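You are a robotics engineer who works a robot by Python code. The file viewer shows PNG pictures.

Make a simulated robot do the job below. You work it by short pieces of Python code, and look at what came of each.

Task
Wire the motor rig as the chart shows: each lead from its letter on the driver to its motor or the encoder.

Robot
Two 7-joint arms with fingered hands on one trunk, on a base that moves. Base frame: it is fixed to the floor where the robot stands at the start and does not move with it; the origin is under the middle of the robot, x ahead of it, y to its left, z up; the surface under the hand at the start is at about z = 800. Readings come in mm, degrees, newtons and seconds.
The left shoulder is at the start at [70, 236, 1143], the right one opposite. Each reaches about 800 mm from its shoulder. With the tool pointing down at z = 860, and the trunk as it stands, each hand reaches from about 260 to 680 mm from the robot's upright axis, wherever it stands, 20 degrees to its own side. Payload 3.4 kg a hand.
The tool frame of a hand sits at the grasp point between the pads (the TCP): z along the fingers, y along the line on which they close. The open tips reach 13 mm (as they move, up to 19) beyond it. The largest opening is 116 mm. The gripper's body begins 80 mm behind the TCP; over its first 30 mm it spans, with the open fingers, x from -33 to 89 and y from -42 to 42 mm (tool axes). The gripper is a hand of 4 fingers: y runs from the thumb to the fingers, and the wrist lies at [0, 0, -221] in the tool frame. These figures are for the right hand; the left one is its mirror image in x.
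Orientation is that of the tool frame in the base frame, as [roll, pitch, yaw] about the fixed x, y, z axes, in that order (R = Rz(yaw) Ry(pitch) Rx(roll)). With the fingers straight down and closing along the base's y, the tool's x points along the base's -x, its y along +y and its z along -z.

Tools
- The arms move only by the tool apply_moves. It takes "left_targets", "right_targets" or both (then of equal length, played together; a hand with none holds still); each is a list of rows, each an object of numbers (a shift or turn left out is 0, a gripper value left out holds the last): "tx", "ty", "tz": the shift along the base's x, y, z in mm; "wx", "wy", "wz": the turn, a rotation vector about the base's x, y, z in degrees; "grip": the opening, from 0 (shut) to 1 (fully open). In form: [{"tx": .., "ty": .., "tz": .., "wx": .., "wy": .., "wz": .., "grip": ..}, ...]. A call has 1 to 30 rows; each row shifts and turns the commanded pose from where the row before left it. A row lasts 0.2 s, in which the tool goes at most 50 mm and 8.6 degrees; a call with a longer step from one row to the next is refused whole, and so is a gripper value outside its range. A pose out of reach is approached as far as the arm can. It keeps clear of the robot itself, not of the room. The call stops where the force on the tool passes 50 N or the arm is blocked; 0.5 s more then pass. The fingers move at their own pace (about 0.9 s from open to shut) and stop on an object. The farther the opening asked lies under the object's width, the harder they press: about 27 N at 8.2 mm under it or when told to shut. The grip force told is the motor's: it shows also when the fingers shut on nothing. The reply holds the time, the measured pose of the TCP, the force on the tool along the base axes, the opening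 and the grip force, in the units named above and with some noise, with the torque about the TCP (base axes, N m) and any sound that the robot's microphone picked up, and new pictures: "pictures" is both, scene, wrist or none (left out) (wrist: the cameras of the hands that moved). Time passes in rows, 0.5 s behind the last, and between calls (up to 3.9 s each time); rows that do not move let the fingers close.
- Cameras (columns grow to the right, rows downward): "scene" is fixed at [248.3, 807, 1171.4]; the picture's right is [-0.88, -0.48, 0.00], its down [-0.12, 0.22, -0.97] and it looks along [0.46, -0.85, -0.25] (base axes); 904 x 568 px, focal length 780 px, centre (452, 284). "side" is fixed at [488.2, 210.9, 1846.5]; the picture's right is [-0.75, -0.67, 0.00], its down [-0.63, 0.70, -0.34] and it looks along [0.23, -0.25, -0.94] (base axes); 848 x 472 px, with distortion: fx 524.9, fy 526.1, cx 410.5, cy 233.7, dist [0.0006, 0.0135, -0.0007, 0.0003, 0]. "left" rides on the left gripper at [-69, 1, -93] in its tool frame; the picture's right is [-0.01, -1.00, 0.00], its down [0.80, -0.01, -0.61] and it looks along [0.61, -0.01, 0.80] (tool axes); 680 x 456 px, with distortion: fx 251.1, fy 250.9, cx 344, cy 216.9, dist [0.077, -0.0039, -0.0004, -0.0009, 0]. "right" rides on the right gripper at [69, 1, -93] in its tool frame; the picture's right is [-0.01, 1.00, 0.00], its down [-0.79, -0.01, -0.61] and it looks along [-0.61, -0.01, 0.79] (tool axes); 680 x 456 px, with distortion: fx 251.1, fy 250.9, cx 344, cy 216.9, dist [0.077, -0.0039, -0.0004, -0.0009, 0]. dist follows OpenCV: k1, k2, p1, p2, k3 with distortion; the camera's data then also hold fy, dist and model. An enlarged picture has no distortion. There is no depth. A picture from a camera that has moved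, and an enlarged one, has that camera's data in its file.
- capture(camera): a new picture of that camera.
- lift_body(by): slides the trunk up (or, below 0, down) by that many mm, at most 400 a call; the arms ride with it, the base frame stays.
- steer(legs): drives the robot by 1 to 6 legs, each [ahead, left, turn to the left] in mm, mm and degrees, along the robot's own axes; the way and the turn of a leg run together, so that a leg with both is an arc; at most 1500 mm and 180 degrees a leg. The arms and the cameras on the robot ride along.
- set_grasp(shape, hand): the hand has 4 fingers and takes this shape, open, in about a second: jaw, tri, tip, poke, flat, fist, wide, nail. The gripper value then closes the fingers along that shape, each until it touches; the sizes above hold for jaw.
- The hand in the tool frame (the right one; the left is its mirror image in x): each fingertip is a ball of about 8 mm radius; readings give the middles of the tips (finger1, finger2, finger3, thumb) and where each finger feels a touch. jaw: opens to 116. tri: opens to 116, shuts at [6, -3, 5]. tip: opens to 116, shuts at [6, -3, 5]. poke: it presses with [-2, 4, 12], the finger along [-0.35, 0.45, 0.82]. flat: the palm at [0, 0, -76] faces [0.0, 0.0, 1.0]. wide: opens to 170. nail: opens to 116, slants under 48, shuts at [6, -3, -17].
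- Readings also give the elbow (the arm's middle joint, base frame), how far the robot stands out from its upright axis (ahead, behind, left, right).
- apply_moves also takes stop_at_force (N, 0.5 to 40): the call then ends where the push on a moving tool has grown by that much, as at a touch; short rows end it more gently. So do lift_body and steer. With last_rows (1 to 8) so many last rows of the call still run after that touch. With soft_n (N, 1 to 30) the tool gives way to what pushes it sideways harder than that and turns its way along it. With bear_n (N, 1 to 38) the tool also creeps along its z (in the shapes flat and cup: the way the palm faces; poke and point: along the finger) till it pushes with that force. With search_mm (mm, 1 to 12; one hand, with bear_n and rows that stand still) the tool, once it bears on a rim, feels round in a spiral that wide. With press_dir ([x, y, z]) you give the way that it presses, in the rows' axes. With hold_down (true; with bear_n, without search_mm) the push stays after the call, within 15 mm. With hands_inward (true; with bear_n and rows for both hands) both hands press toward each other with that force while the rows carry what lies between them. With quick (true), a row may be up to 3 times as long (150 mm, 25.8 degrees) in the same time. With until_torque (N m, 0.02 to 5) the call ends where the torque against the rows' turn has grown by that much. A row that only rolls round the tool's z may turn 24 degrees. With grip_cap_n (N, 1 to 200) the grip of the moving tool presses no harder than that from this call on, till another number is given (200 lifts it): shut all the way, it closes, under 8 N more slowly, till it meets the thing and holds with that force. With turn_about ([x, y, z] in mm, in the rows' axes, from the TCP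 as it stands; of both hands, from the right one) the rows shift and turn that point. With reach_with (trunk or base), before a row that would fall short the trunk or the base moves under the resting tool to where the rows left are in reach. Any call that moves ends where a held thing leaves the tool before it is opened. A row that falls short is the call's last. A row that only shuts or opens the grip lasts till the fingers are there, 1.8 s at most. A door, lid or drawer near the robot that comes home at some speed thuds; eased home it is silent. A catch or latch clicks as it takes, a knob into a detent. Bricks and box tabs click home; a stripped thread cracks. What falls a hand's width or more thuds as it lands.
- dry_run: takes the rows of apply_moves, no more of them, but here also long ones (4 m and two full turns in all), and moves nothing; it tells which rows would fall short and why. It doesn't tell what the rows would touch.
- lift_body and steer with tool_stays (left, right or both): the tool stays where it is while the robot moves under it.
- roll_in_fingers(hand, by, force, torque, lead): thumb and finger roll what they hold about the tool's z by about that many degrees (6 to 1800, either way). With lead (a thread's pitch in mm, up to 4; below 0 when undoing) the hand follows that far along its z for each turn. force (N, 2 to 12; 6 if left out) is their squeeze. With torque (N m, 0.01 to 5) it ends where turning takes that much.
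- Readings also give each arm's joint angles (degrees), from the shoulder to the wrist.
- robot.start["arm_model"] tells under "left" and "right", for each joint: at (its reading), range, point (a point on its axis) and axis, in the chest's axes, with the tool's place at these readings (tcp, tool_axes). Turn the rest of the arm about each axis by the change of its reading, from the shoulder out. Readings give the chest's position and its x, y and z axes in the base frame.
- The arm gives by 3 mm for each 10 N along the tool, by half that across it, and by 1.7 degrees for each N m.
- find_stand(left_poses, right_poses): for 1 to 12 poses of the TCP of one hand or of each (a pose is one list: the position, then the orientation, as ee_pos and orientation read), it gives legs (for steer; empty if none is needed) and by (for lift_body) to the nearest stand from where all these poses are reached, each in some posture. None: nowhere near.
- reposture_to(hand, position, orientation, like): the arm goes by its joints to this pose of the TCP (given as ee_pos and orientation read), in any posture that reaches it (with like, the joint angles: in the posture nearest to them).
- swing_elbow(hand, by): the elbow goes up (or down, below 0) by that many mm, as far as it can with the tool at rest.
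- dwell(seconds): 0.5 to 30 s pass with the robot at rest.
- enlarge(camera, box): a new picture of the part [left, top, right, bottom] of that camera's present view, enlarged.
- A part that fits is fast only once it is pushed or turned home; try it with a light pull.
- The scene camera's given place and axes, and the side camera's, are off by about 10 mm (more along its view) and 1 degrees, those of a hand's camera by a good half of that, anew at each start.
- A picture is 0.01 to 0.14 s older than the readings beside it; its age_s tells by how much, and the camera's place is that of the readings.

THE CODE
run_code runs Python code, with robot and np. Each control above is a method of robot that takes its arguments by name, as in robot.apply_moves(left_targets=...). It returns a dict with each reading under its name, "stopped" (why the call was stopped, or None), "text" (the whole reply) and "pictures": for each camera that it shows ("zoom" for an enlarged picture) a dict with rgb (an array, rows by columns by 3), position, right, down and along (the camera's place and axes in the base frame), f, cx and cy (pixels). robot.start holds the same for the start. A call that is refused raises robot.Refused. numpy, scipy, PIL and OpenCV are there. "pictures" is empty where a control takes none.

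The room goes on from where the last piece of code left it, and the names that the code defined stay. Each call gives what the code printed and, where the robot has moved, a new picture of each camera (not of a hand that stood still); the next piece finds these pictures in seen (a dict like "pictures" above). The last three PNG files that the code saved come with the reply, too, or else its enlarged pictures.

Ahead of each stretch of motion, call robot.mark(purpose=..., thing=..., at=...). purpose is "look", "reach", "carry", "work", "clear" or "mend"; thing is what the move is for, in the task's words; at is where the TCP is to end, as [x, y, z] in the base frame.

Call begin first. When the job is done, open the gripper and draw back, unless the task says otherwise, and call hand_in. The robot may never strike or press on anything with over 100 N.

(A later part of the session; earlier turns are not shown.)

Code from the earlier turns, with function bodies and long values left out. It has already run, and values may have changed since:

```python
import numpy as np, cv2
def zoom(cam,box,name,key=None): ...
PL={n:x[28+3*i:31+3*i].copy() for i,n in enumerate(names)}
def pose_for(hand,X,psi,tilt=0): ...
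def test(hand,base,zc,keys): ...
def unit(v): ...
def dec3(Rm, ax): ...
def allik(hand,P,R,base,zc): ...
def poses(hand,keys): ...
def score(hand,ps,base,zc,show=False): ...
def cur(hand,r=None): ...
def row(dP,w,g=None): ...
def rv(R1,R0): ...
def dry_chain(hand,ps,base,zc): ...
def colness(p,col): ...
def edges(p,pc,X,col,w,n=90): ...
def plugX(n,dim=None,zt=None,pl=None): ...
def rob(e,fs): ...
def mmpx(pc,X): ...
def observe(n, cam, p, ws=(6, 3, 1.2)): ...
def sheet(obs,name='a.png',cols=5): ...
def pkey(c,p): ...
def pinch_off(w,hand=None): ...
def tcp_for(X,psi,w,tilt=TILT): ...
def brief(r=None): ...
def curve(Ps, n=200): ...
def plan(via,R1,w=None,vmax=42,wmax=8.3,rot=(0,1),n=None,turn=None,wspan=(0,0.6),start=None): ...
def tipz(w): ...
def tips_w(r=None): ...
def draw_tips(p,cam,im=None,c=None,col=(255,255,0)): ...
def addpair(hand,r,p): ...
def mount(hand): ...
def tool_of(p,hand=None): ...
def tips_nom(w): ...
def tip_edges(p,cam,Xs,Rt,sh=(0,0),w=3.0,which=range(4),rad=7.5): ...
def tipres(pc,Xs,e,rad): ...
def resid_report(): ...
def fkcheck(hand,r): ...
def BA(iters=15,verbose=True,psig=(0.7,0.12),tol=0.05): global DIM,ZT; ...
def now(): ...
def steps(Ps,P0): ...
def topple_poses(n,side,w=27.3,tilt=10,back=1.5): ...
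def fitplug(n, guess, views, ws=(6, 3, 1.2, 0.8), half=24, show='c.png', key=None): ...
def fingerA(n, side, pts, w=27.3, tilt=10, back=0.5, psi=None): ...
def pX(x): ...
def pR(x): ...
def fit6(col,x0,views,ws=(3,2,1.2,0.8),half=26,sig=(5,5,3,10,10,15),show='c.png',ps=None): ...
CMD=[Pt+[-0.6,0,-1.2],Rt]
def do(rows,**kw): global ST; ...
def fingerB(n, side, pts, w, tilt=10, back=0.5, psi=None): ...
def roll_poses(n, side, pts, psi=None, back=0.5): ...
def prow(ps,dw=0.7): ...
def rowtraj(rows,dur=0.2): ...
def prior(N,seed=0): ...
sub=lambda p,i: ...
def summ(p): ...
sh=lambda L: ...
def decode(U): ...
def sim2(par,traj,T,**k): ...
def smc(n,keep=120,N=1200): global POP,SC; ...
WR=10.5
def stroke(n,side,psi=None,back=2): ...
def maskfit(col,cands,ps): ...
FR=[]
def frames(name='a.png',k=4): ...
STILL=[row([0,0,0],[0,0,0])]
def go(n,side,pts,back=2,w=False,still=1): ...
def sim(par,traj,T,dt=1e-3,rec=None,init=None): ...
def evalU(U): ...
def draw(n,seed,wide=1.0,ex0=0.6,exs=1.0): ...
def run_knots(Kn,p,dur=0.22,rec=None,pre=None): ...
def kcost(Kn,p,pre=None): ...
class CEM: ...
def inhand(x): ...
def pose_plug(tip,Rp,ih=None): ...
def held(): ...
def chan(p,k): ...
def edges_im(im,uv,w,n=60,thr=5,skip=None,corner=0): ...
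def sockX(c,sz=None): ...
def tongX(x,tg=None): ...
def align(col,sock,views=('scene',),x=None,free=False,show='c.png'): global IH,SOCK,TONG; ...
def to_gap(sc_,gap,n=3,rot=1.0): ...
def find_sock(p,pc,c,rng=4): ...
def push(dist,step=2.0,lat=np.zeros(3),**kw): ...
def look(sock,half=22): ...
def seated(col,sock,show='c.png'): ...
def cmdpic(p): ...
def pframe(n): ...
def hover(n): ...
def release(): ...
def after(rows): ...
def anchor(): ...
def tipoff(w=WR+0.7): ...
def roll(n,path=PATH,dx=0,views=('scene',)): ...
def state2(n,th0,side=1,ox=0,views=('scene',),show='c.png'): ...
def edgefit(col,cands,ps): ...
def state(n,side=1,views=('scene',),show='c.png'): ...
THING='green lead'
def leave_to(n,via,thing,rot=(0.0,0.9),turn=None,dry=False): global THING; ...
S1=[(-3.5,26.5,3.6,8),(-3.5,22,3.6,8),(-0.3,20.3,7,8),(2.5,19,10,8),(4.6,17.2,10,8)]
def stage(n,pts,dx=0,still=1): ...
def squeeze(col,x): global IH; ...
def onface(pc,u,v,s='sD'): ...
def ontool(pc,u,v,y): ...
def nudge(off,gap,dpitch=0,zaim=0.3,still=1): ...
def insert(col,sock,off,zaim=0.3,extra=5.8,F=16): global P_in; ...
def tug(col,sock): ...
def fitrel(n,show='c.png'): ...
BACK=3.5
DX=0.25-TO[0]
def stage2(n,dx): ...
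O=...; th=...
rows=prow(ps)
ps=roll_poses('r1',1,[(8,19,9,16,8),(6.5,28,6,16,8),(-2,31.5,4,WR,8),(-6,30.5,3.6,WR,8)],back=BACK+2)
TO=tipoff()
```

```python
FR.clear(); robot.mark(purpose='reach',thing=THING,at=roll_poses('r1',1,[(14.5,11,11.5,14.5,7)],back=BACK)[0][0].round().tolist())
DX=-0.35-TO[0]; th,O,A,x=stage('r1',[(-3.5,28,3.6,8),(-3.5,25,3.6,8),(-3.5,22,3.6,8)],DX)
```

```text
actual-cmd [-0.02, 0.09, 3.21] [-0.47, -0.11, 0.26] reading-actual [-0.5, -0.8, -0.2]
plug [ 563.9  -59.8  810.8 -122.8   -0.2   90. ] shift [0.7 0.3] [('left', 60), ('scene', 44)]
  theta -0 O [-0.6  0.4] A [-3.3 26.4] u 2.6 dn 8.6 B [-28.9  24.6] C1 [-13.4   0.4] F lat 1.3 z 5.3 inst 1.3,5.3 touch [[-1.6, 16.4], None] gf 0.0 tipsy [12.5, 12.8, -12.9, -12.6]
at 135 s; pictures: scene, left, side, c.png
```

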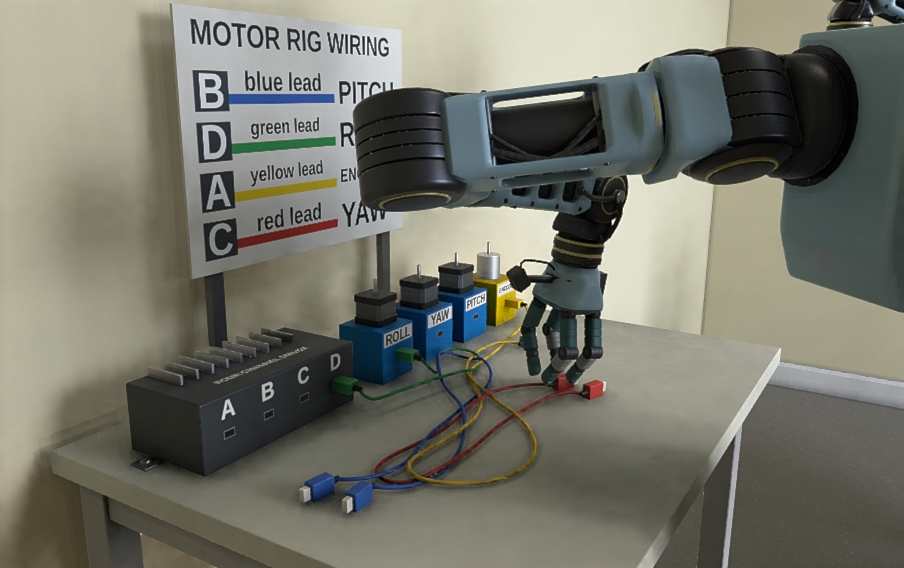

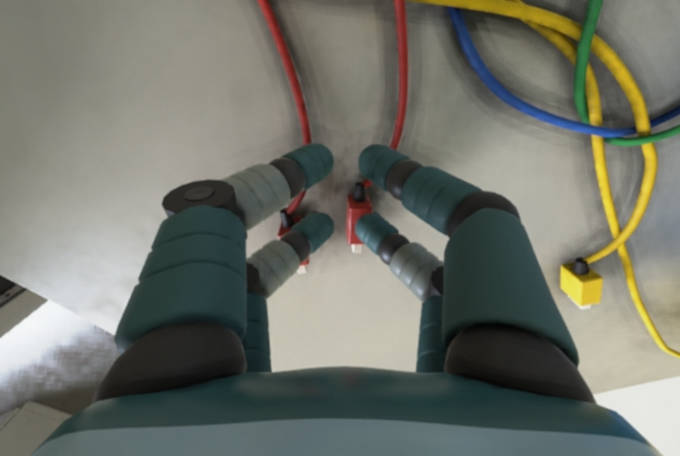

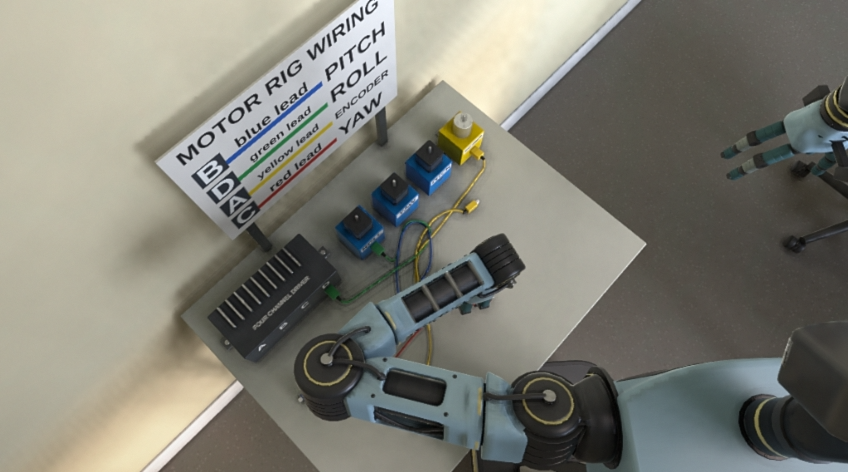

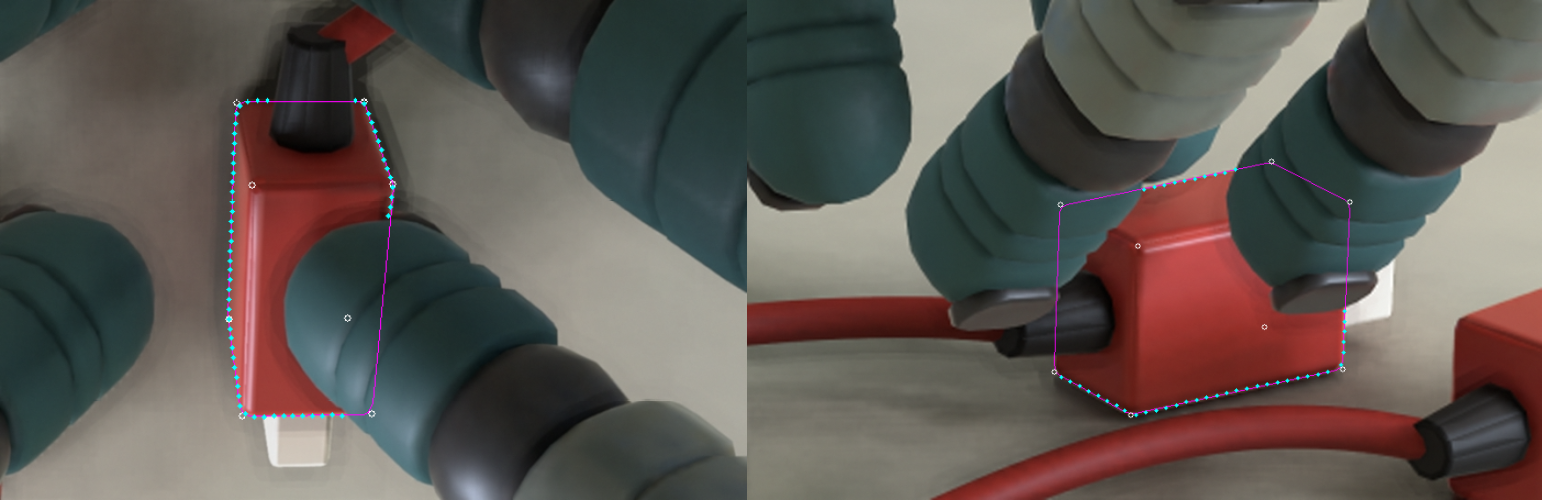

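```python
DX-=1.2; th,O,A,x=stage('r1',[(-2.6,27.2,3.6,8),(-3.5,26.5,3.6,8),(-3.5,22,3.6,8)],DX)
```

```text
actual-cmd [0.12, -0.49, 3.28] [-0.54, -0.11, 0.28] reading-actual [-0.7, -0.1, 0.3]
plug [ 563.9  -60.7  810.3 -122.8   -0.3   89.9] shift [0.6 0.2] [('left', 59), ('scene', 45)]
  theta 0 O [-0.2 -0. ] A [-2.9 25.3] u 2.8 dn 7.8 B [-29.7  24.7] C1 [-13.   0.] F lat 0.6 z 6.8 inst 0.6,6.8 touch [[-1.5, 16.2], None] gf 0.0 tipsy [12.5, 12.8, -13.9, -12.6]
at 136 s; pictures: scene, side, c.png
```

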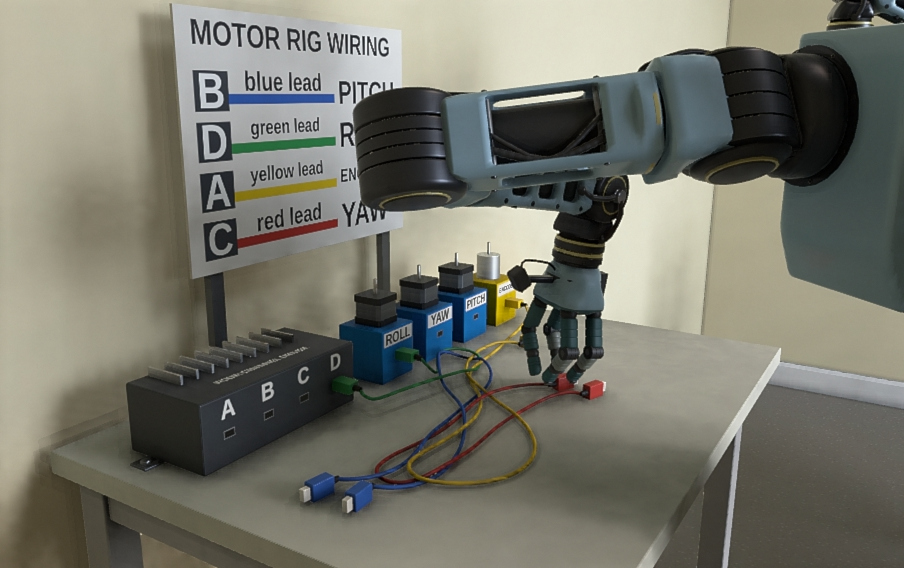

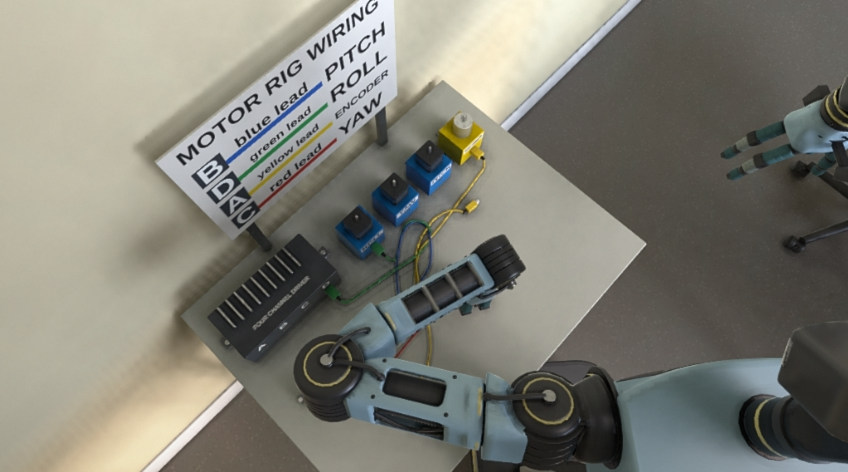

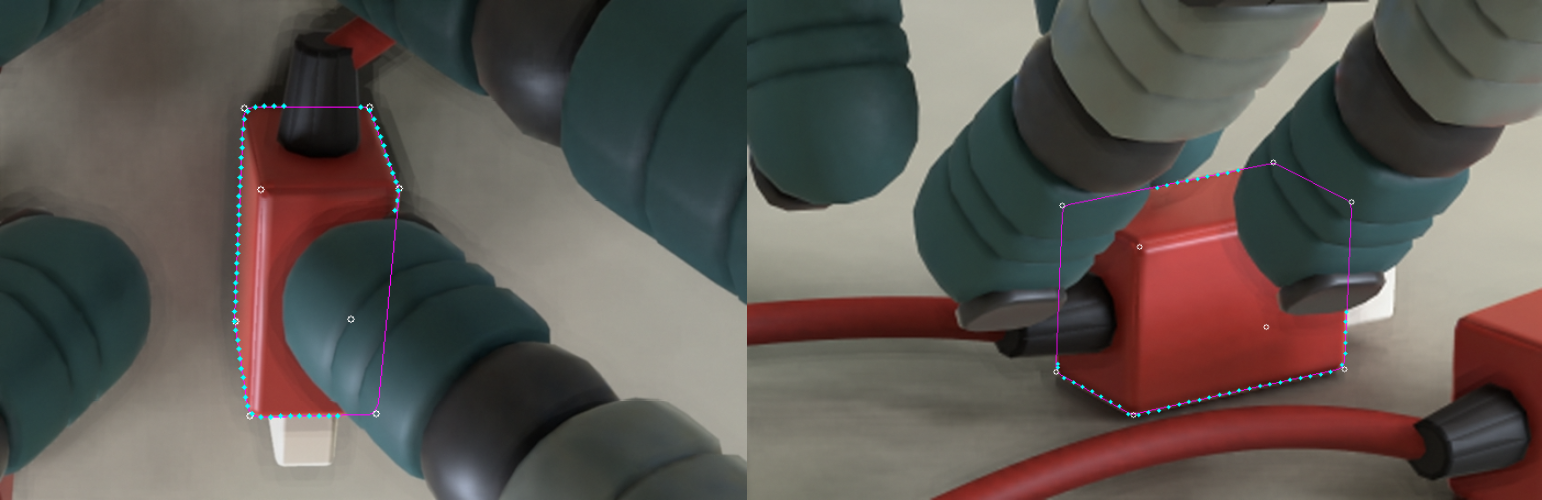

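```python
FR.clear()
th,O,A,x=stage('r1',[(-0.3,20.0,7,8),(2.7,18.5,10,8),(5,16.8,10,8)],DX)
if 30<th<50 and abs(O[0])<3: th,O,A,x=stage2('r1',DX+0.5)
frames(k=2)
```

```text
actual-cmd [0.17, -0.29, -0.14] [0.03, 0.07, 0.31] reading-actual [0.9, 1.1, 1.7]
plug [ 563.6  -57.   810.3 -127.3    0.6   82.4] shift [-0.5 -0.3] [('left', 69), ('scene', 15)]
  theta 8 O [-3.5 -0.8] A [10.2 14.6] u -11.6 dn -0.4 B [-20.3  12.1] C1 [-16.2   0.9] F lat -0.2 z -0.6 inst -0.2,-0.6 touch [None, None] gf 0.0 tipsy [12.5, 12.2, -18.3, -12.6]
at 138 s; pictures: scene, left, side, c.png, a.png
```

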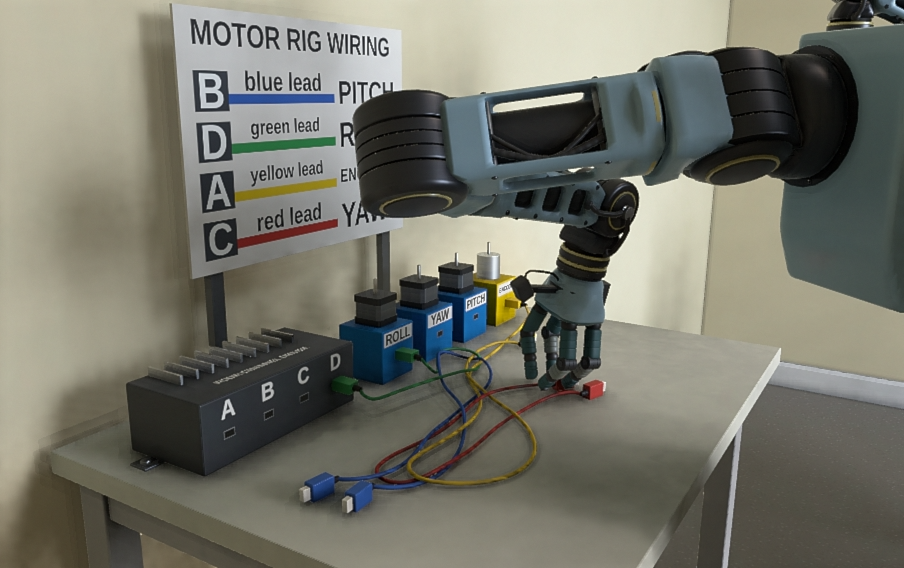

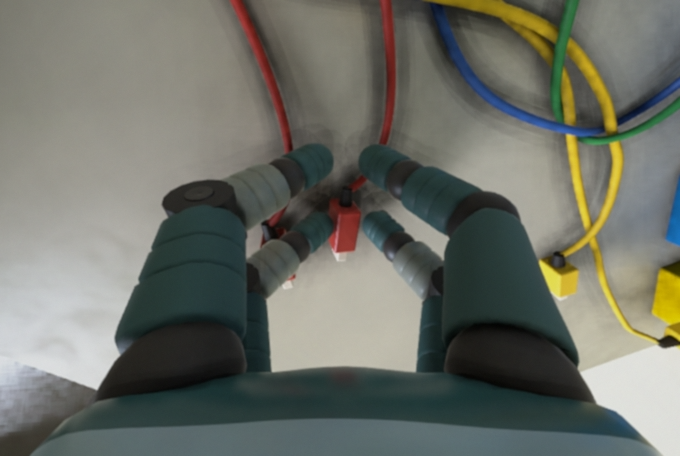

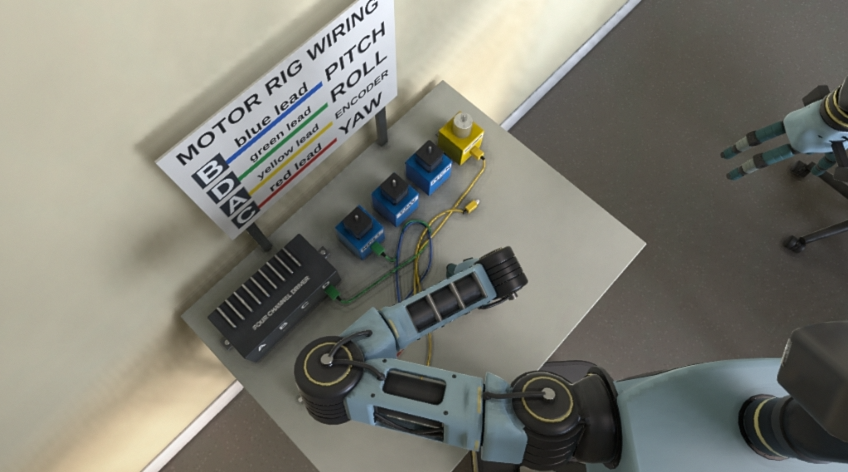

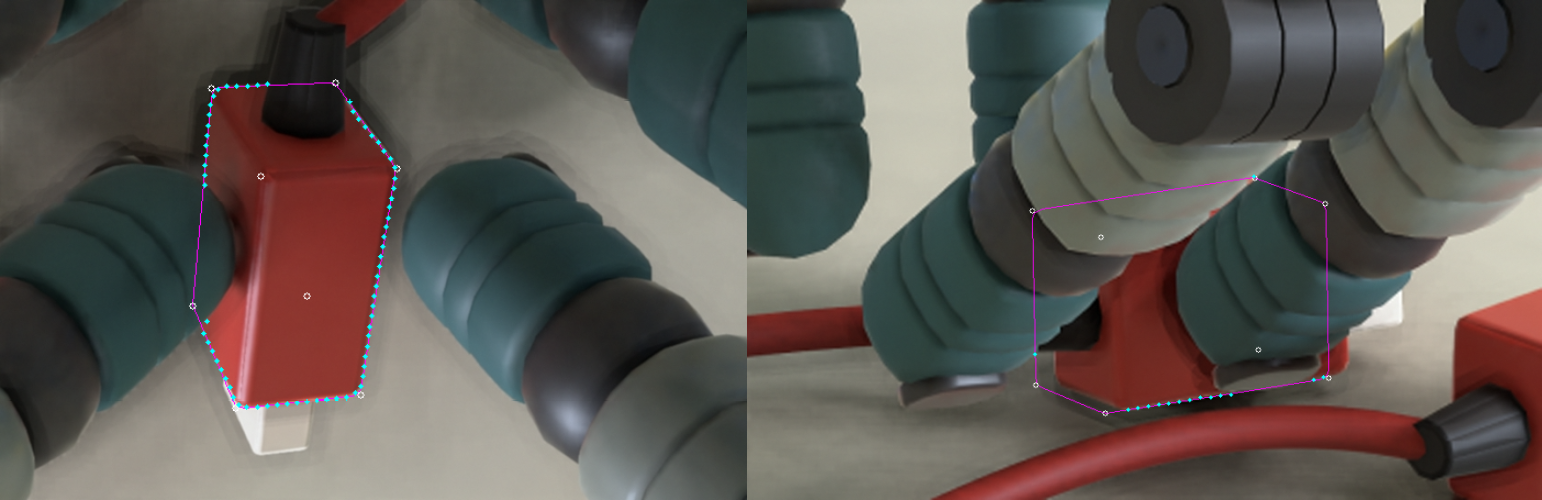

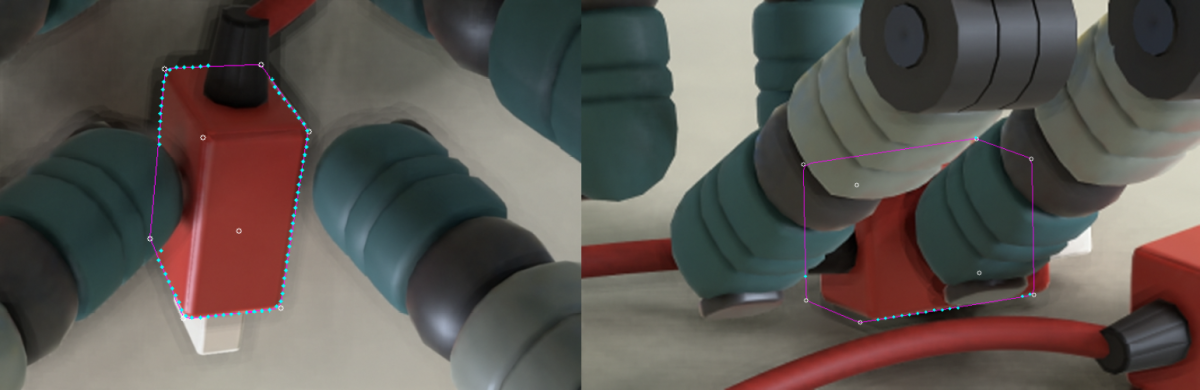

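```python
ps=roll_poses('r1',1,[(7,19,9,16,8),(5.5,28,6,16,8),(-2,31.5,4,WR,8),(-6.5,30,3.6,WR,8)],back=BACK+2)
robot.mark(purpose='mend',thing=THING,at=ps[-1][0].round().tolist())
do(prow(ps)+STILL)
PL['r1']=np.array([564.0,-57,-126.]); print(anchor()); fitrel('r1'); TO=tipoff(); print(TO)
a=zoom('scene',[520,355,620,410],'a.png')
```

```text
actual-cmd [-0.59, -0.34, 0.13] [0.1, -0.05, 0.28] reading-actual [2.0, -0.1, 0.1]
[ 0.4 -0.4  0.2]
coarse [-0.6 -0.8]
r1 [563.45, -57.32, -126.56, 0.04] moved [0.0, 0.5, 2.4, 0.0] 56 edges, res 0.02
[-1.99, -1.86]
at 139 s; pictures: scene, left, side, c.png, a.png
```

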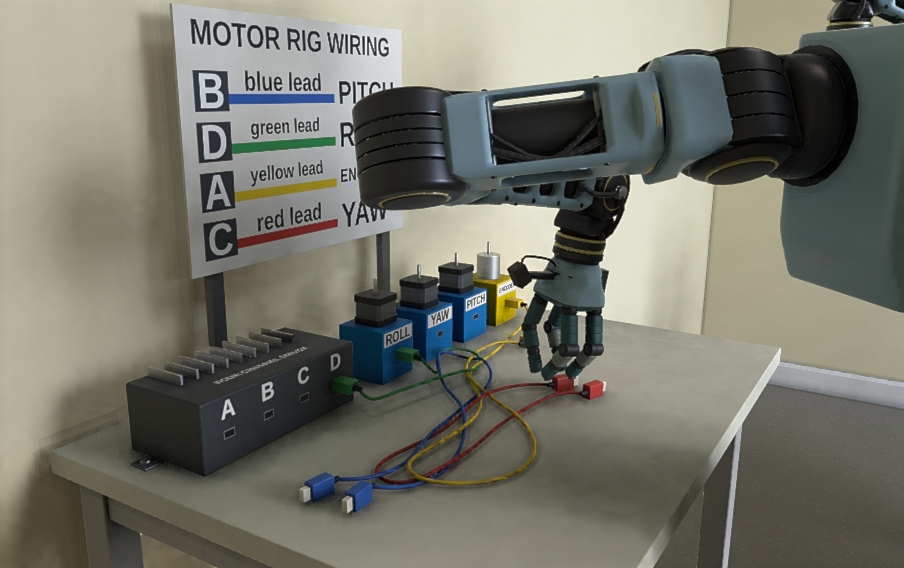

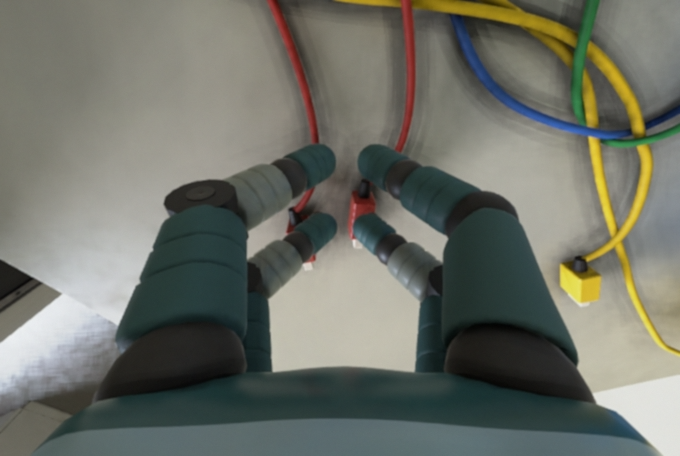

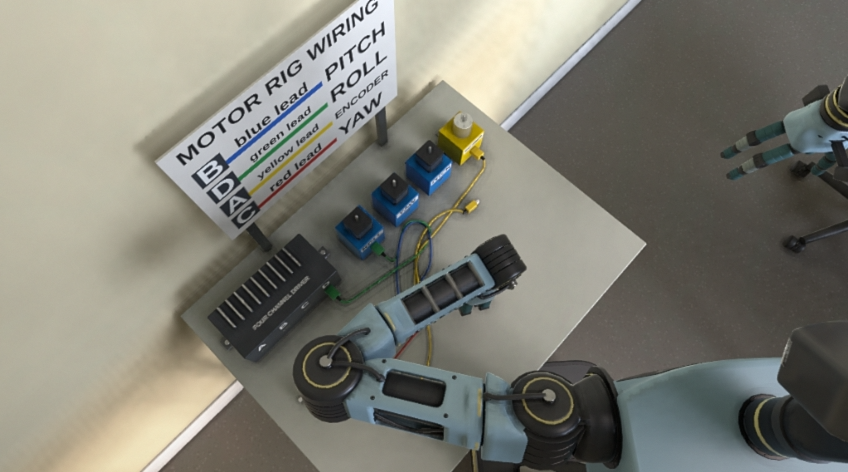

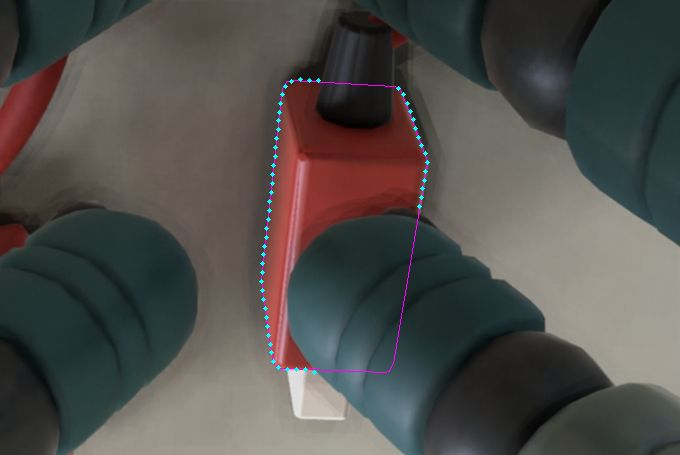

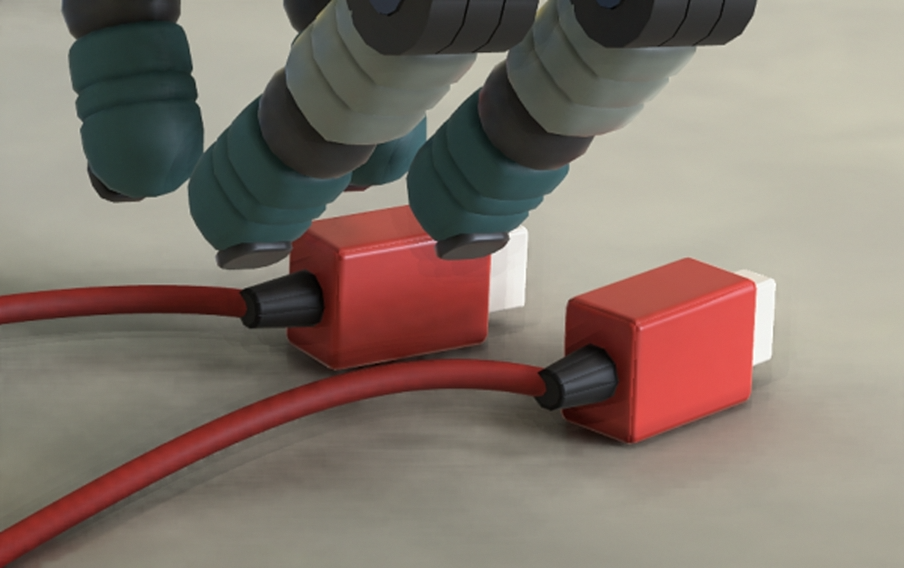

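```python
fitrel('r1'); TO=tipoff(); print(TO)
FR.clear(); robot.mark(purpose='reach',thing=THING,at=roll_poses('r1',1,[(14.5,11,11.5,14.5,7)],back=BACK)[0][0].round().tolist())
DX=-0.7-max(TO[0],-0.6); print(DX); th,O,A,x=stage('r1',[(-3.5,27.5,3.6,8),(-3.5,24.5,3.6,8),(-3.5,22,3.6,8)],DX); print(tipoff())
```

```text
coarse [0. 0.]
r1 [563.44, -57.33, -126.55, 0.04] moved [-0.0, -0.0, 3.0, 0.0] 56 edges, res 0.02
[-1.99, -1.86]
-0.09999999999999998
actual-cmd [-1.06, -0.2, 3.03] [-0.12, -0.12, -0.01] reading-actual [0.5, -0.4, -0.7]
plug [ 563.1  -58.4  810.7 -126.3   -0.    90.1] shift [0.4 0.5] [('left', 56), ('scene', 41)]
  theta -0 O [0.4 0.4] A [-5.5 26. ] u 5.9 dn 8.1 B [-30.9  24.3] C1 [-12.4   0.4] F lat 0.4 z 5.5 inst 0.4,5.5 touch [[-3.7, 16.5], None] gf 0.2 tipsy [12.9, 13.3, -12.1, -13.6]
[-0.5, -0.49]
at 142 s; pictures: scene, left, side, c.png
```

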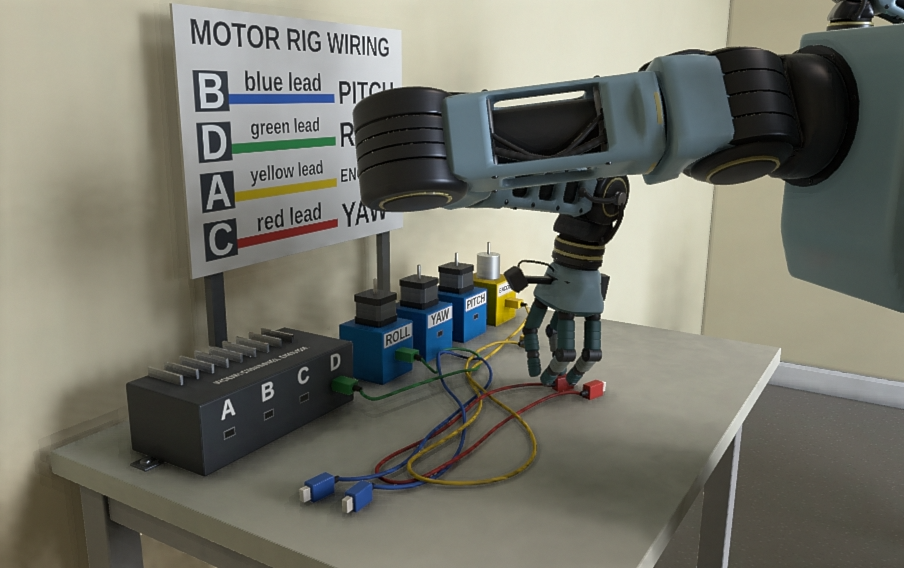

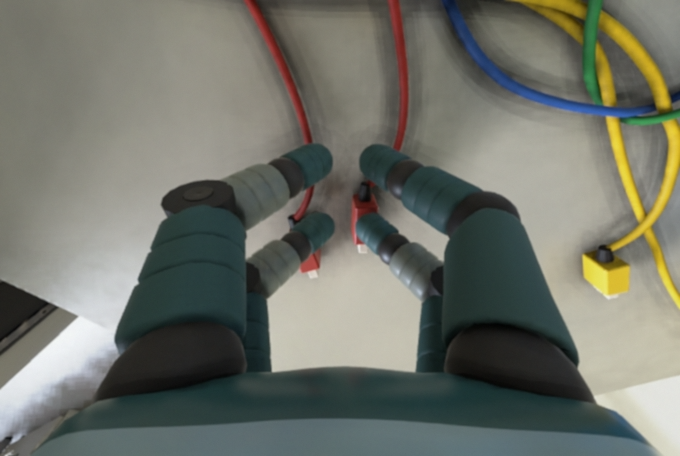

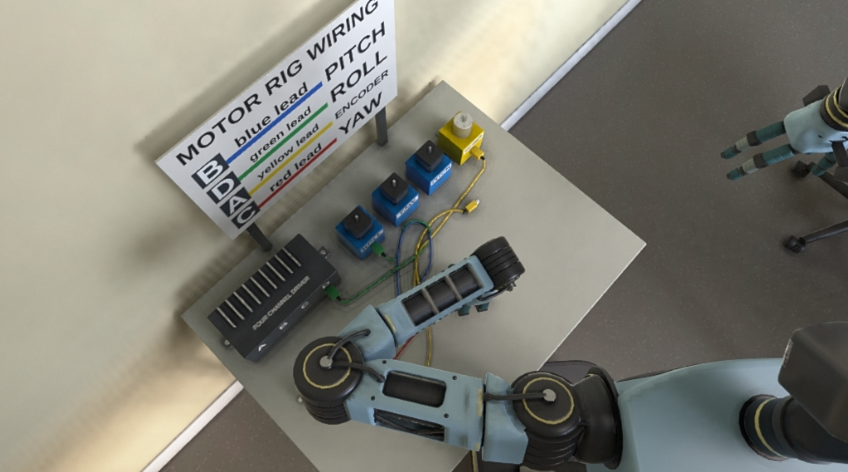

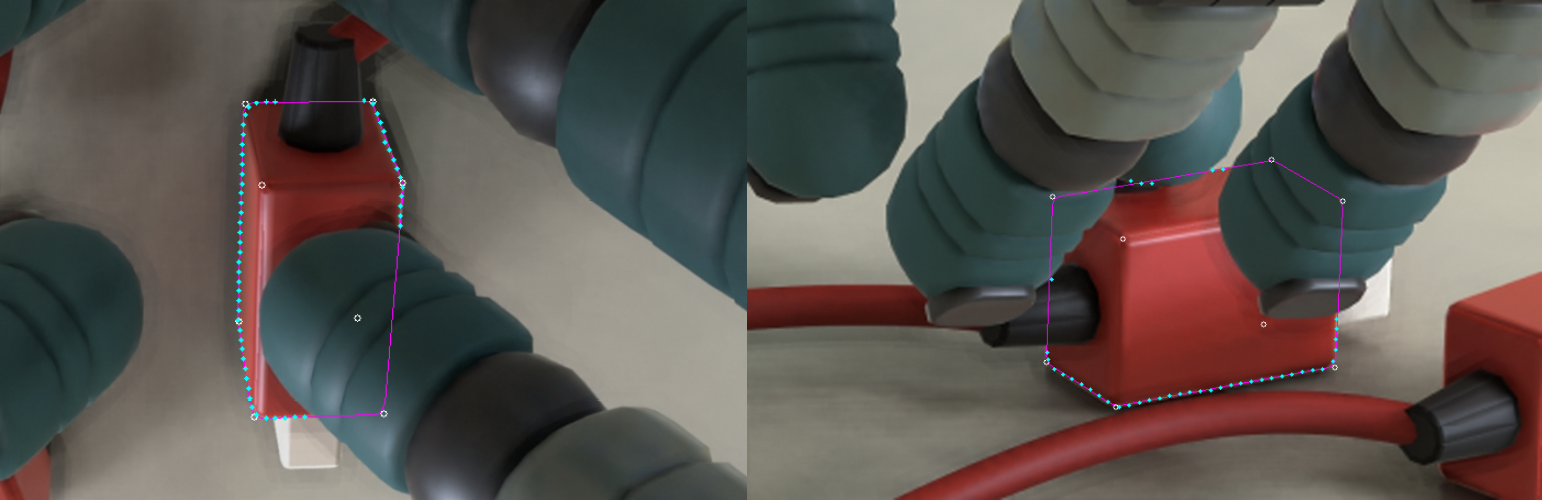

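```python
DX=0; th,O,A,x=stage('r1',[(-0.5,20.2,7,8),(2.0,18.5,9,8)],DX,still=2); print(x)
```

```text
actual-cmd [-0.54, -1.07, 4.93] [-0.67, -0.2, 0.07] reading-actual [1.2, 0.3, -0.5]
plug [ 567.6  -61.6  812.7 -125.7   -0.7   62.1] shift [0.7 0. ] [('left', 60), ('scene', 31)]
  theta 28 O [1.1 0.4] A [ 4.9 24.3] u 7.8 dn 5.5 B [-24.1  20.2] C1 [-10.2   6.3] F lat 1.1 z 10.4 inst 1.9,11.3 touch [[4.3, 17.9], None] gf 0.0 tipsy [12.9, 13.3, -15.9, -13.6]
[ 567.6  -61.6  812.7 -125.7   -0.7   62.1]
at 143 s; pictures: scene, left, side, c.png
```

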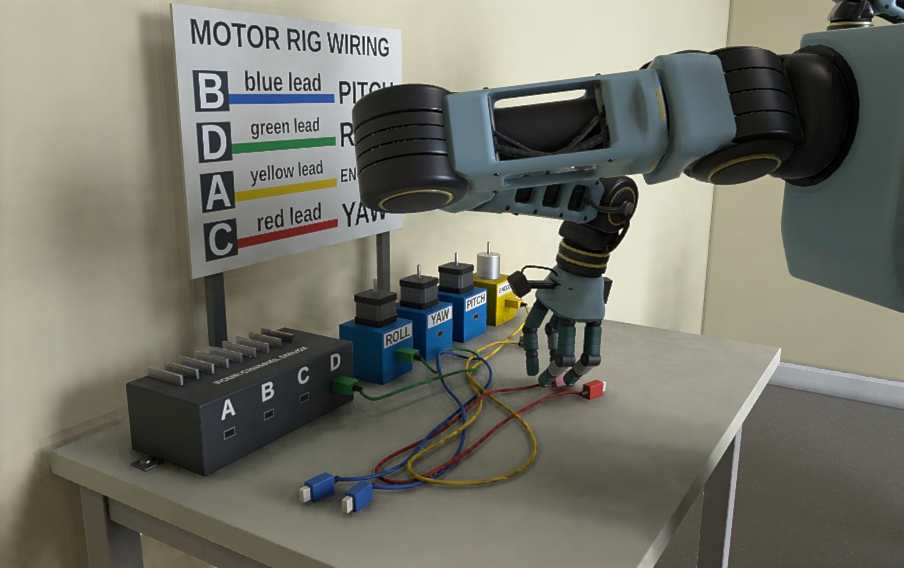

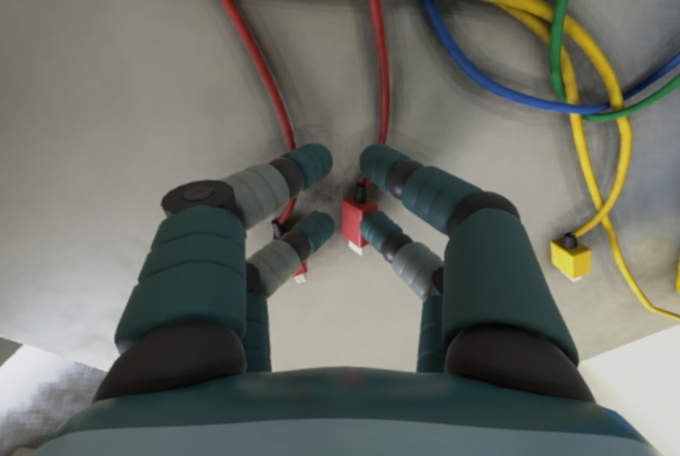

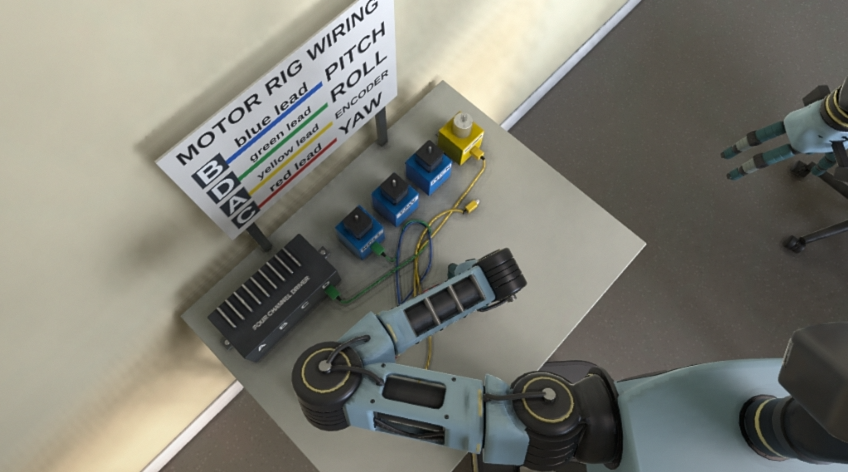

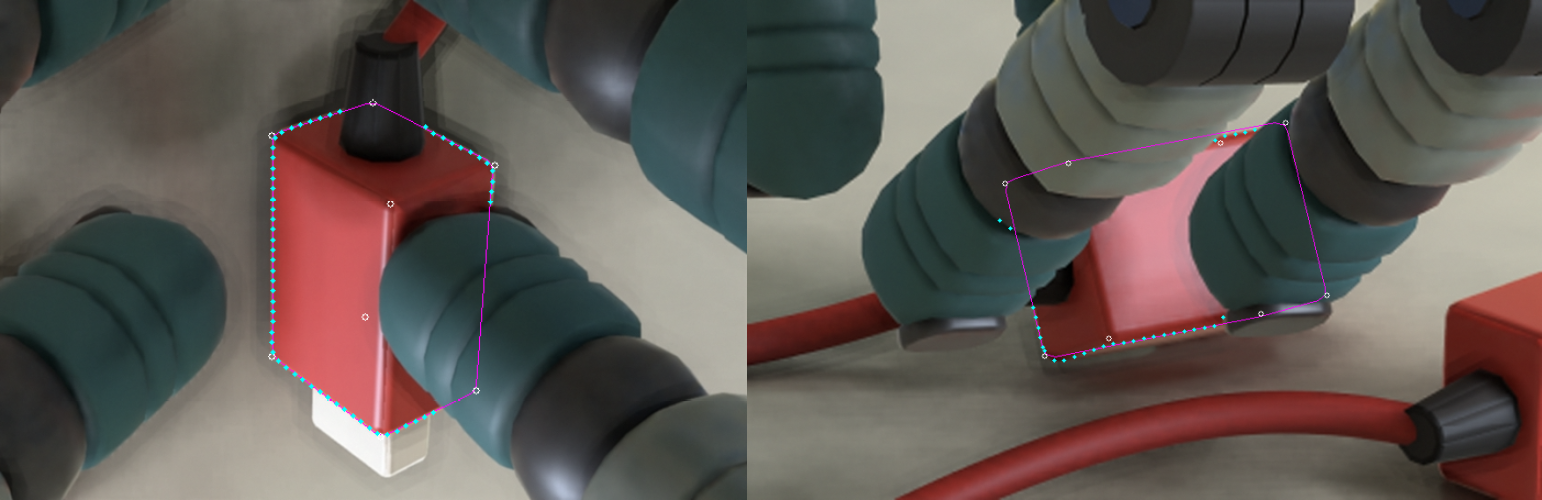

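```python
th,O,A,x=stage('r1',[(3.7,16.3,11,8),(5.5,14.2,13,8)],DX,still=2); print(x)
```

```text
actual-cmd [-0.41, 0.38, 7.86] [0.54, 1.25, 0.05] reading-actual [-0.8, -1.2, 0.9]
plug [ 568.   -60.5  812.1 -125.7   -0.4   59.3] shift [-0.4 -0.2] [('left', 62), ('scene', 11)]
  theta 31 O [ 0.2 -0.3] A [ 4.9 22.7] u 7.6 dn 4.7 B [-21.3  17.4] C1 [-10.8   6.2] F lat 2.7 z 13.4 inst 3.1,14.4 touch [[3.0, 17.5], None] gf 0.1 tipsy [12.9, 13.3, -13.5, -13.6]
[ 568.   -60.5  812.1 -125.7   -0.4   59.3]
at 144 s; pictures: scene, side, c.png
```

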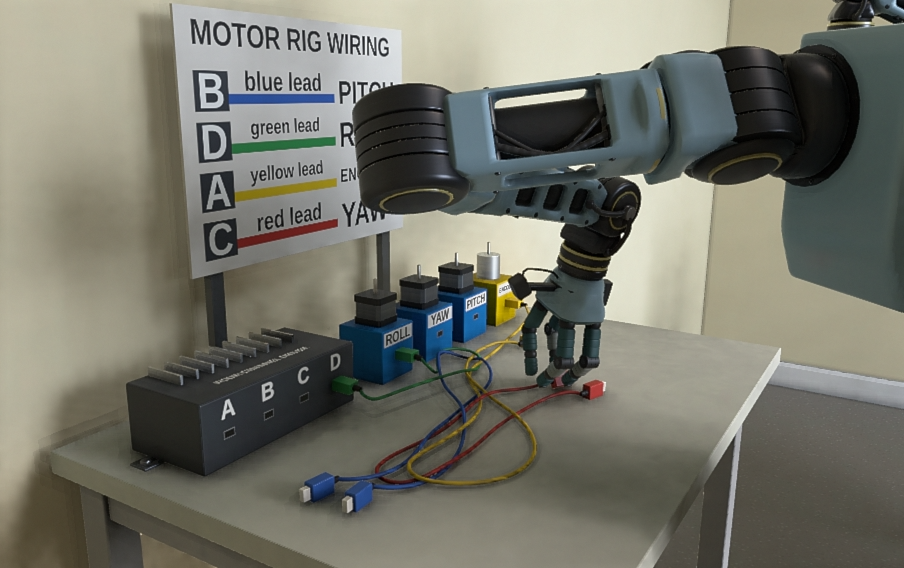

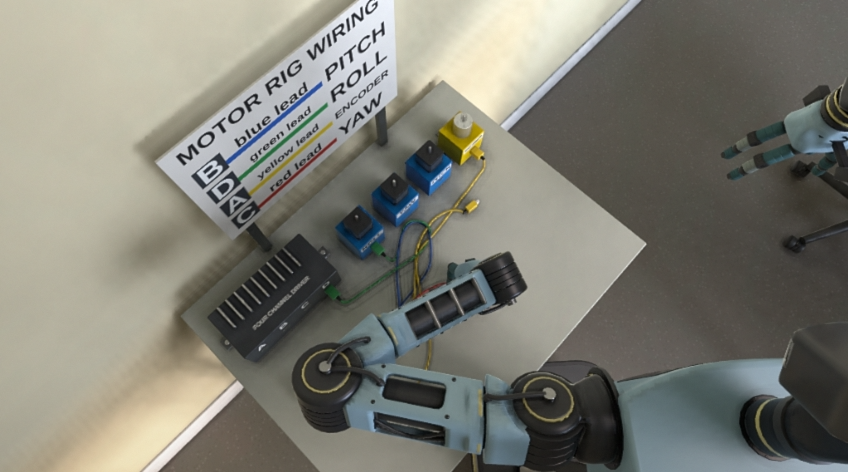

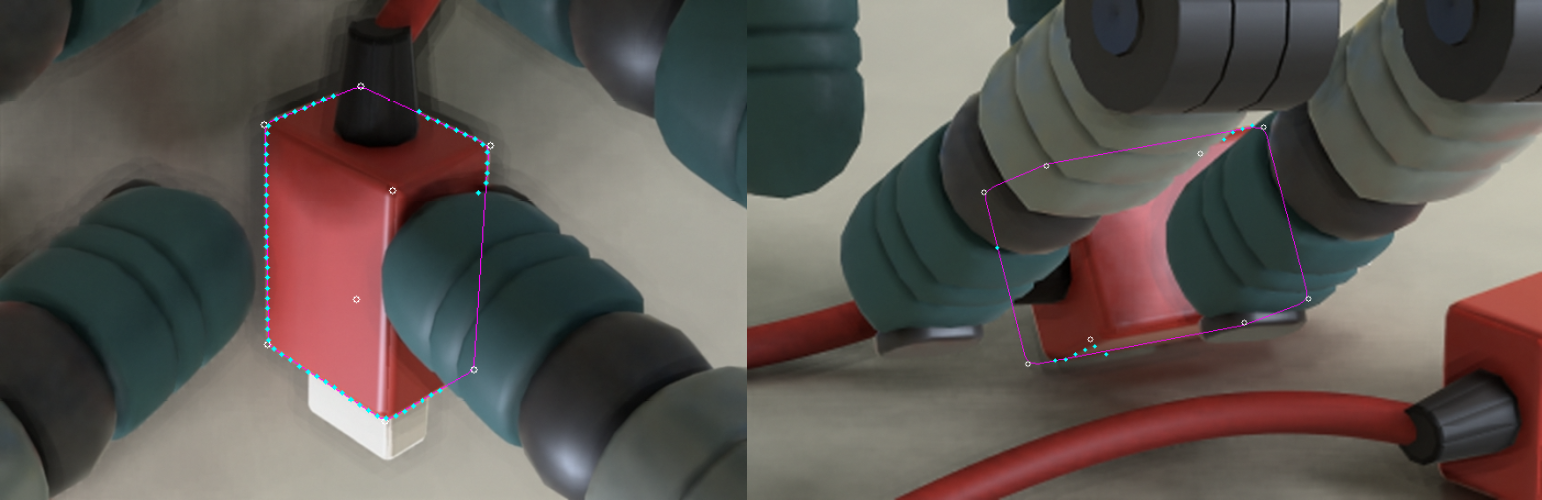

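```python
go('r1',1,[(9.7,13,12.5,14.5,7.5),(13.6,11.5,11.5,14.5,7)],back=BACK,w=True,still=1); th,O,A,x=state('r1')
```

```text
actual-cmd [0.14, 0.24, 3.42] [1.28, 1.61, -0.22] reading-actual [0.4, -0.1, -0.2]
plug [ 569.   -60.6  811.5 -128.     0.2   31.9] shift [-0.6  0.3] [('left', 72), ('scene', 12)]
  theta 58 O [-4.  -0.2] A [14.8 14.8] u 2.8 dn 6.5 B [-17.5   9.2] C1 [-10.8  10.7] F lat 0.4 z 0.5 inst 0.4,0.5 touch [[9.4, 11.2], [-10.8, 9.6]] gf 0.1 tipsy [15.3, 16.0, -16.8, -14.4]
at 145 s; pictures: scene, left, side, c.png
```

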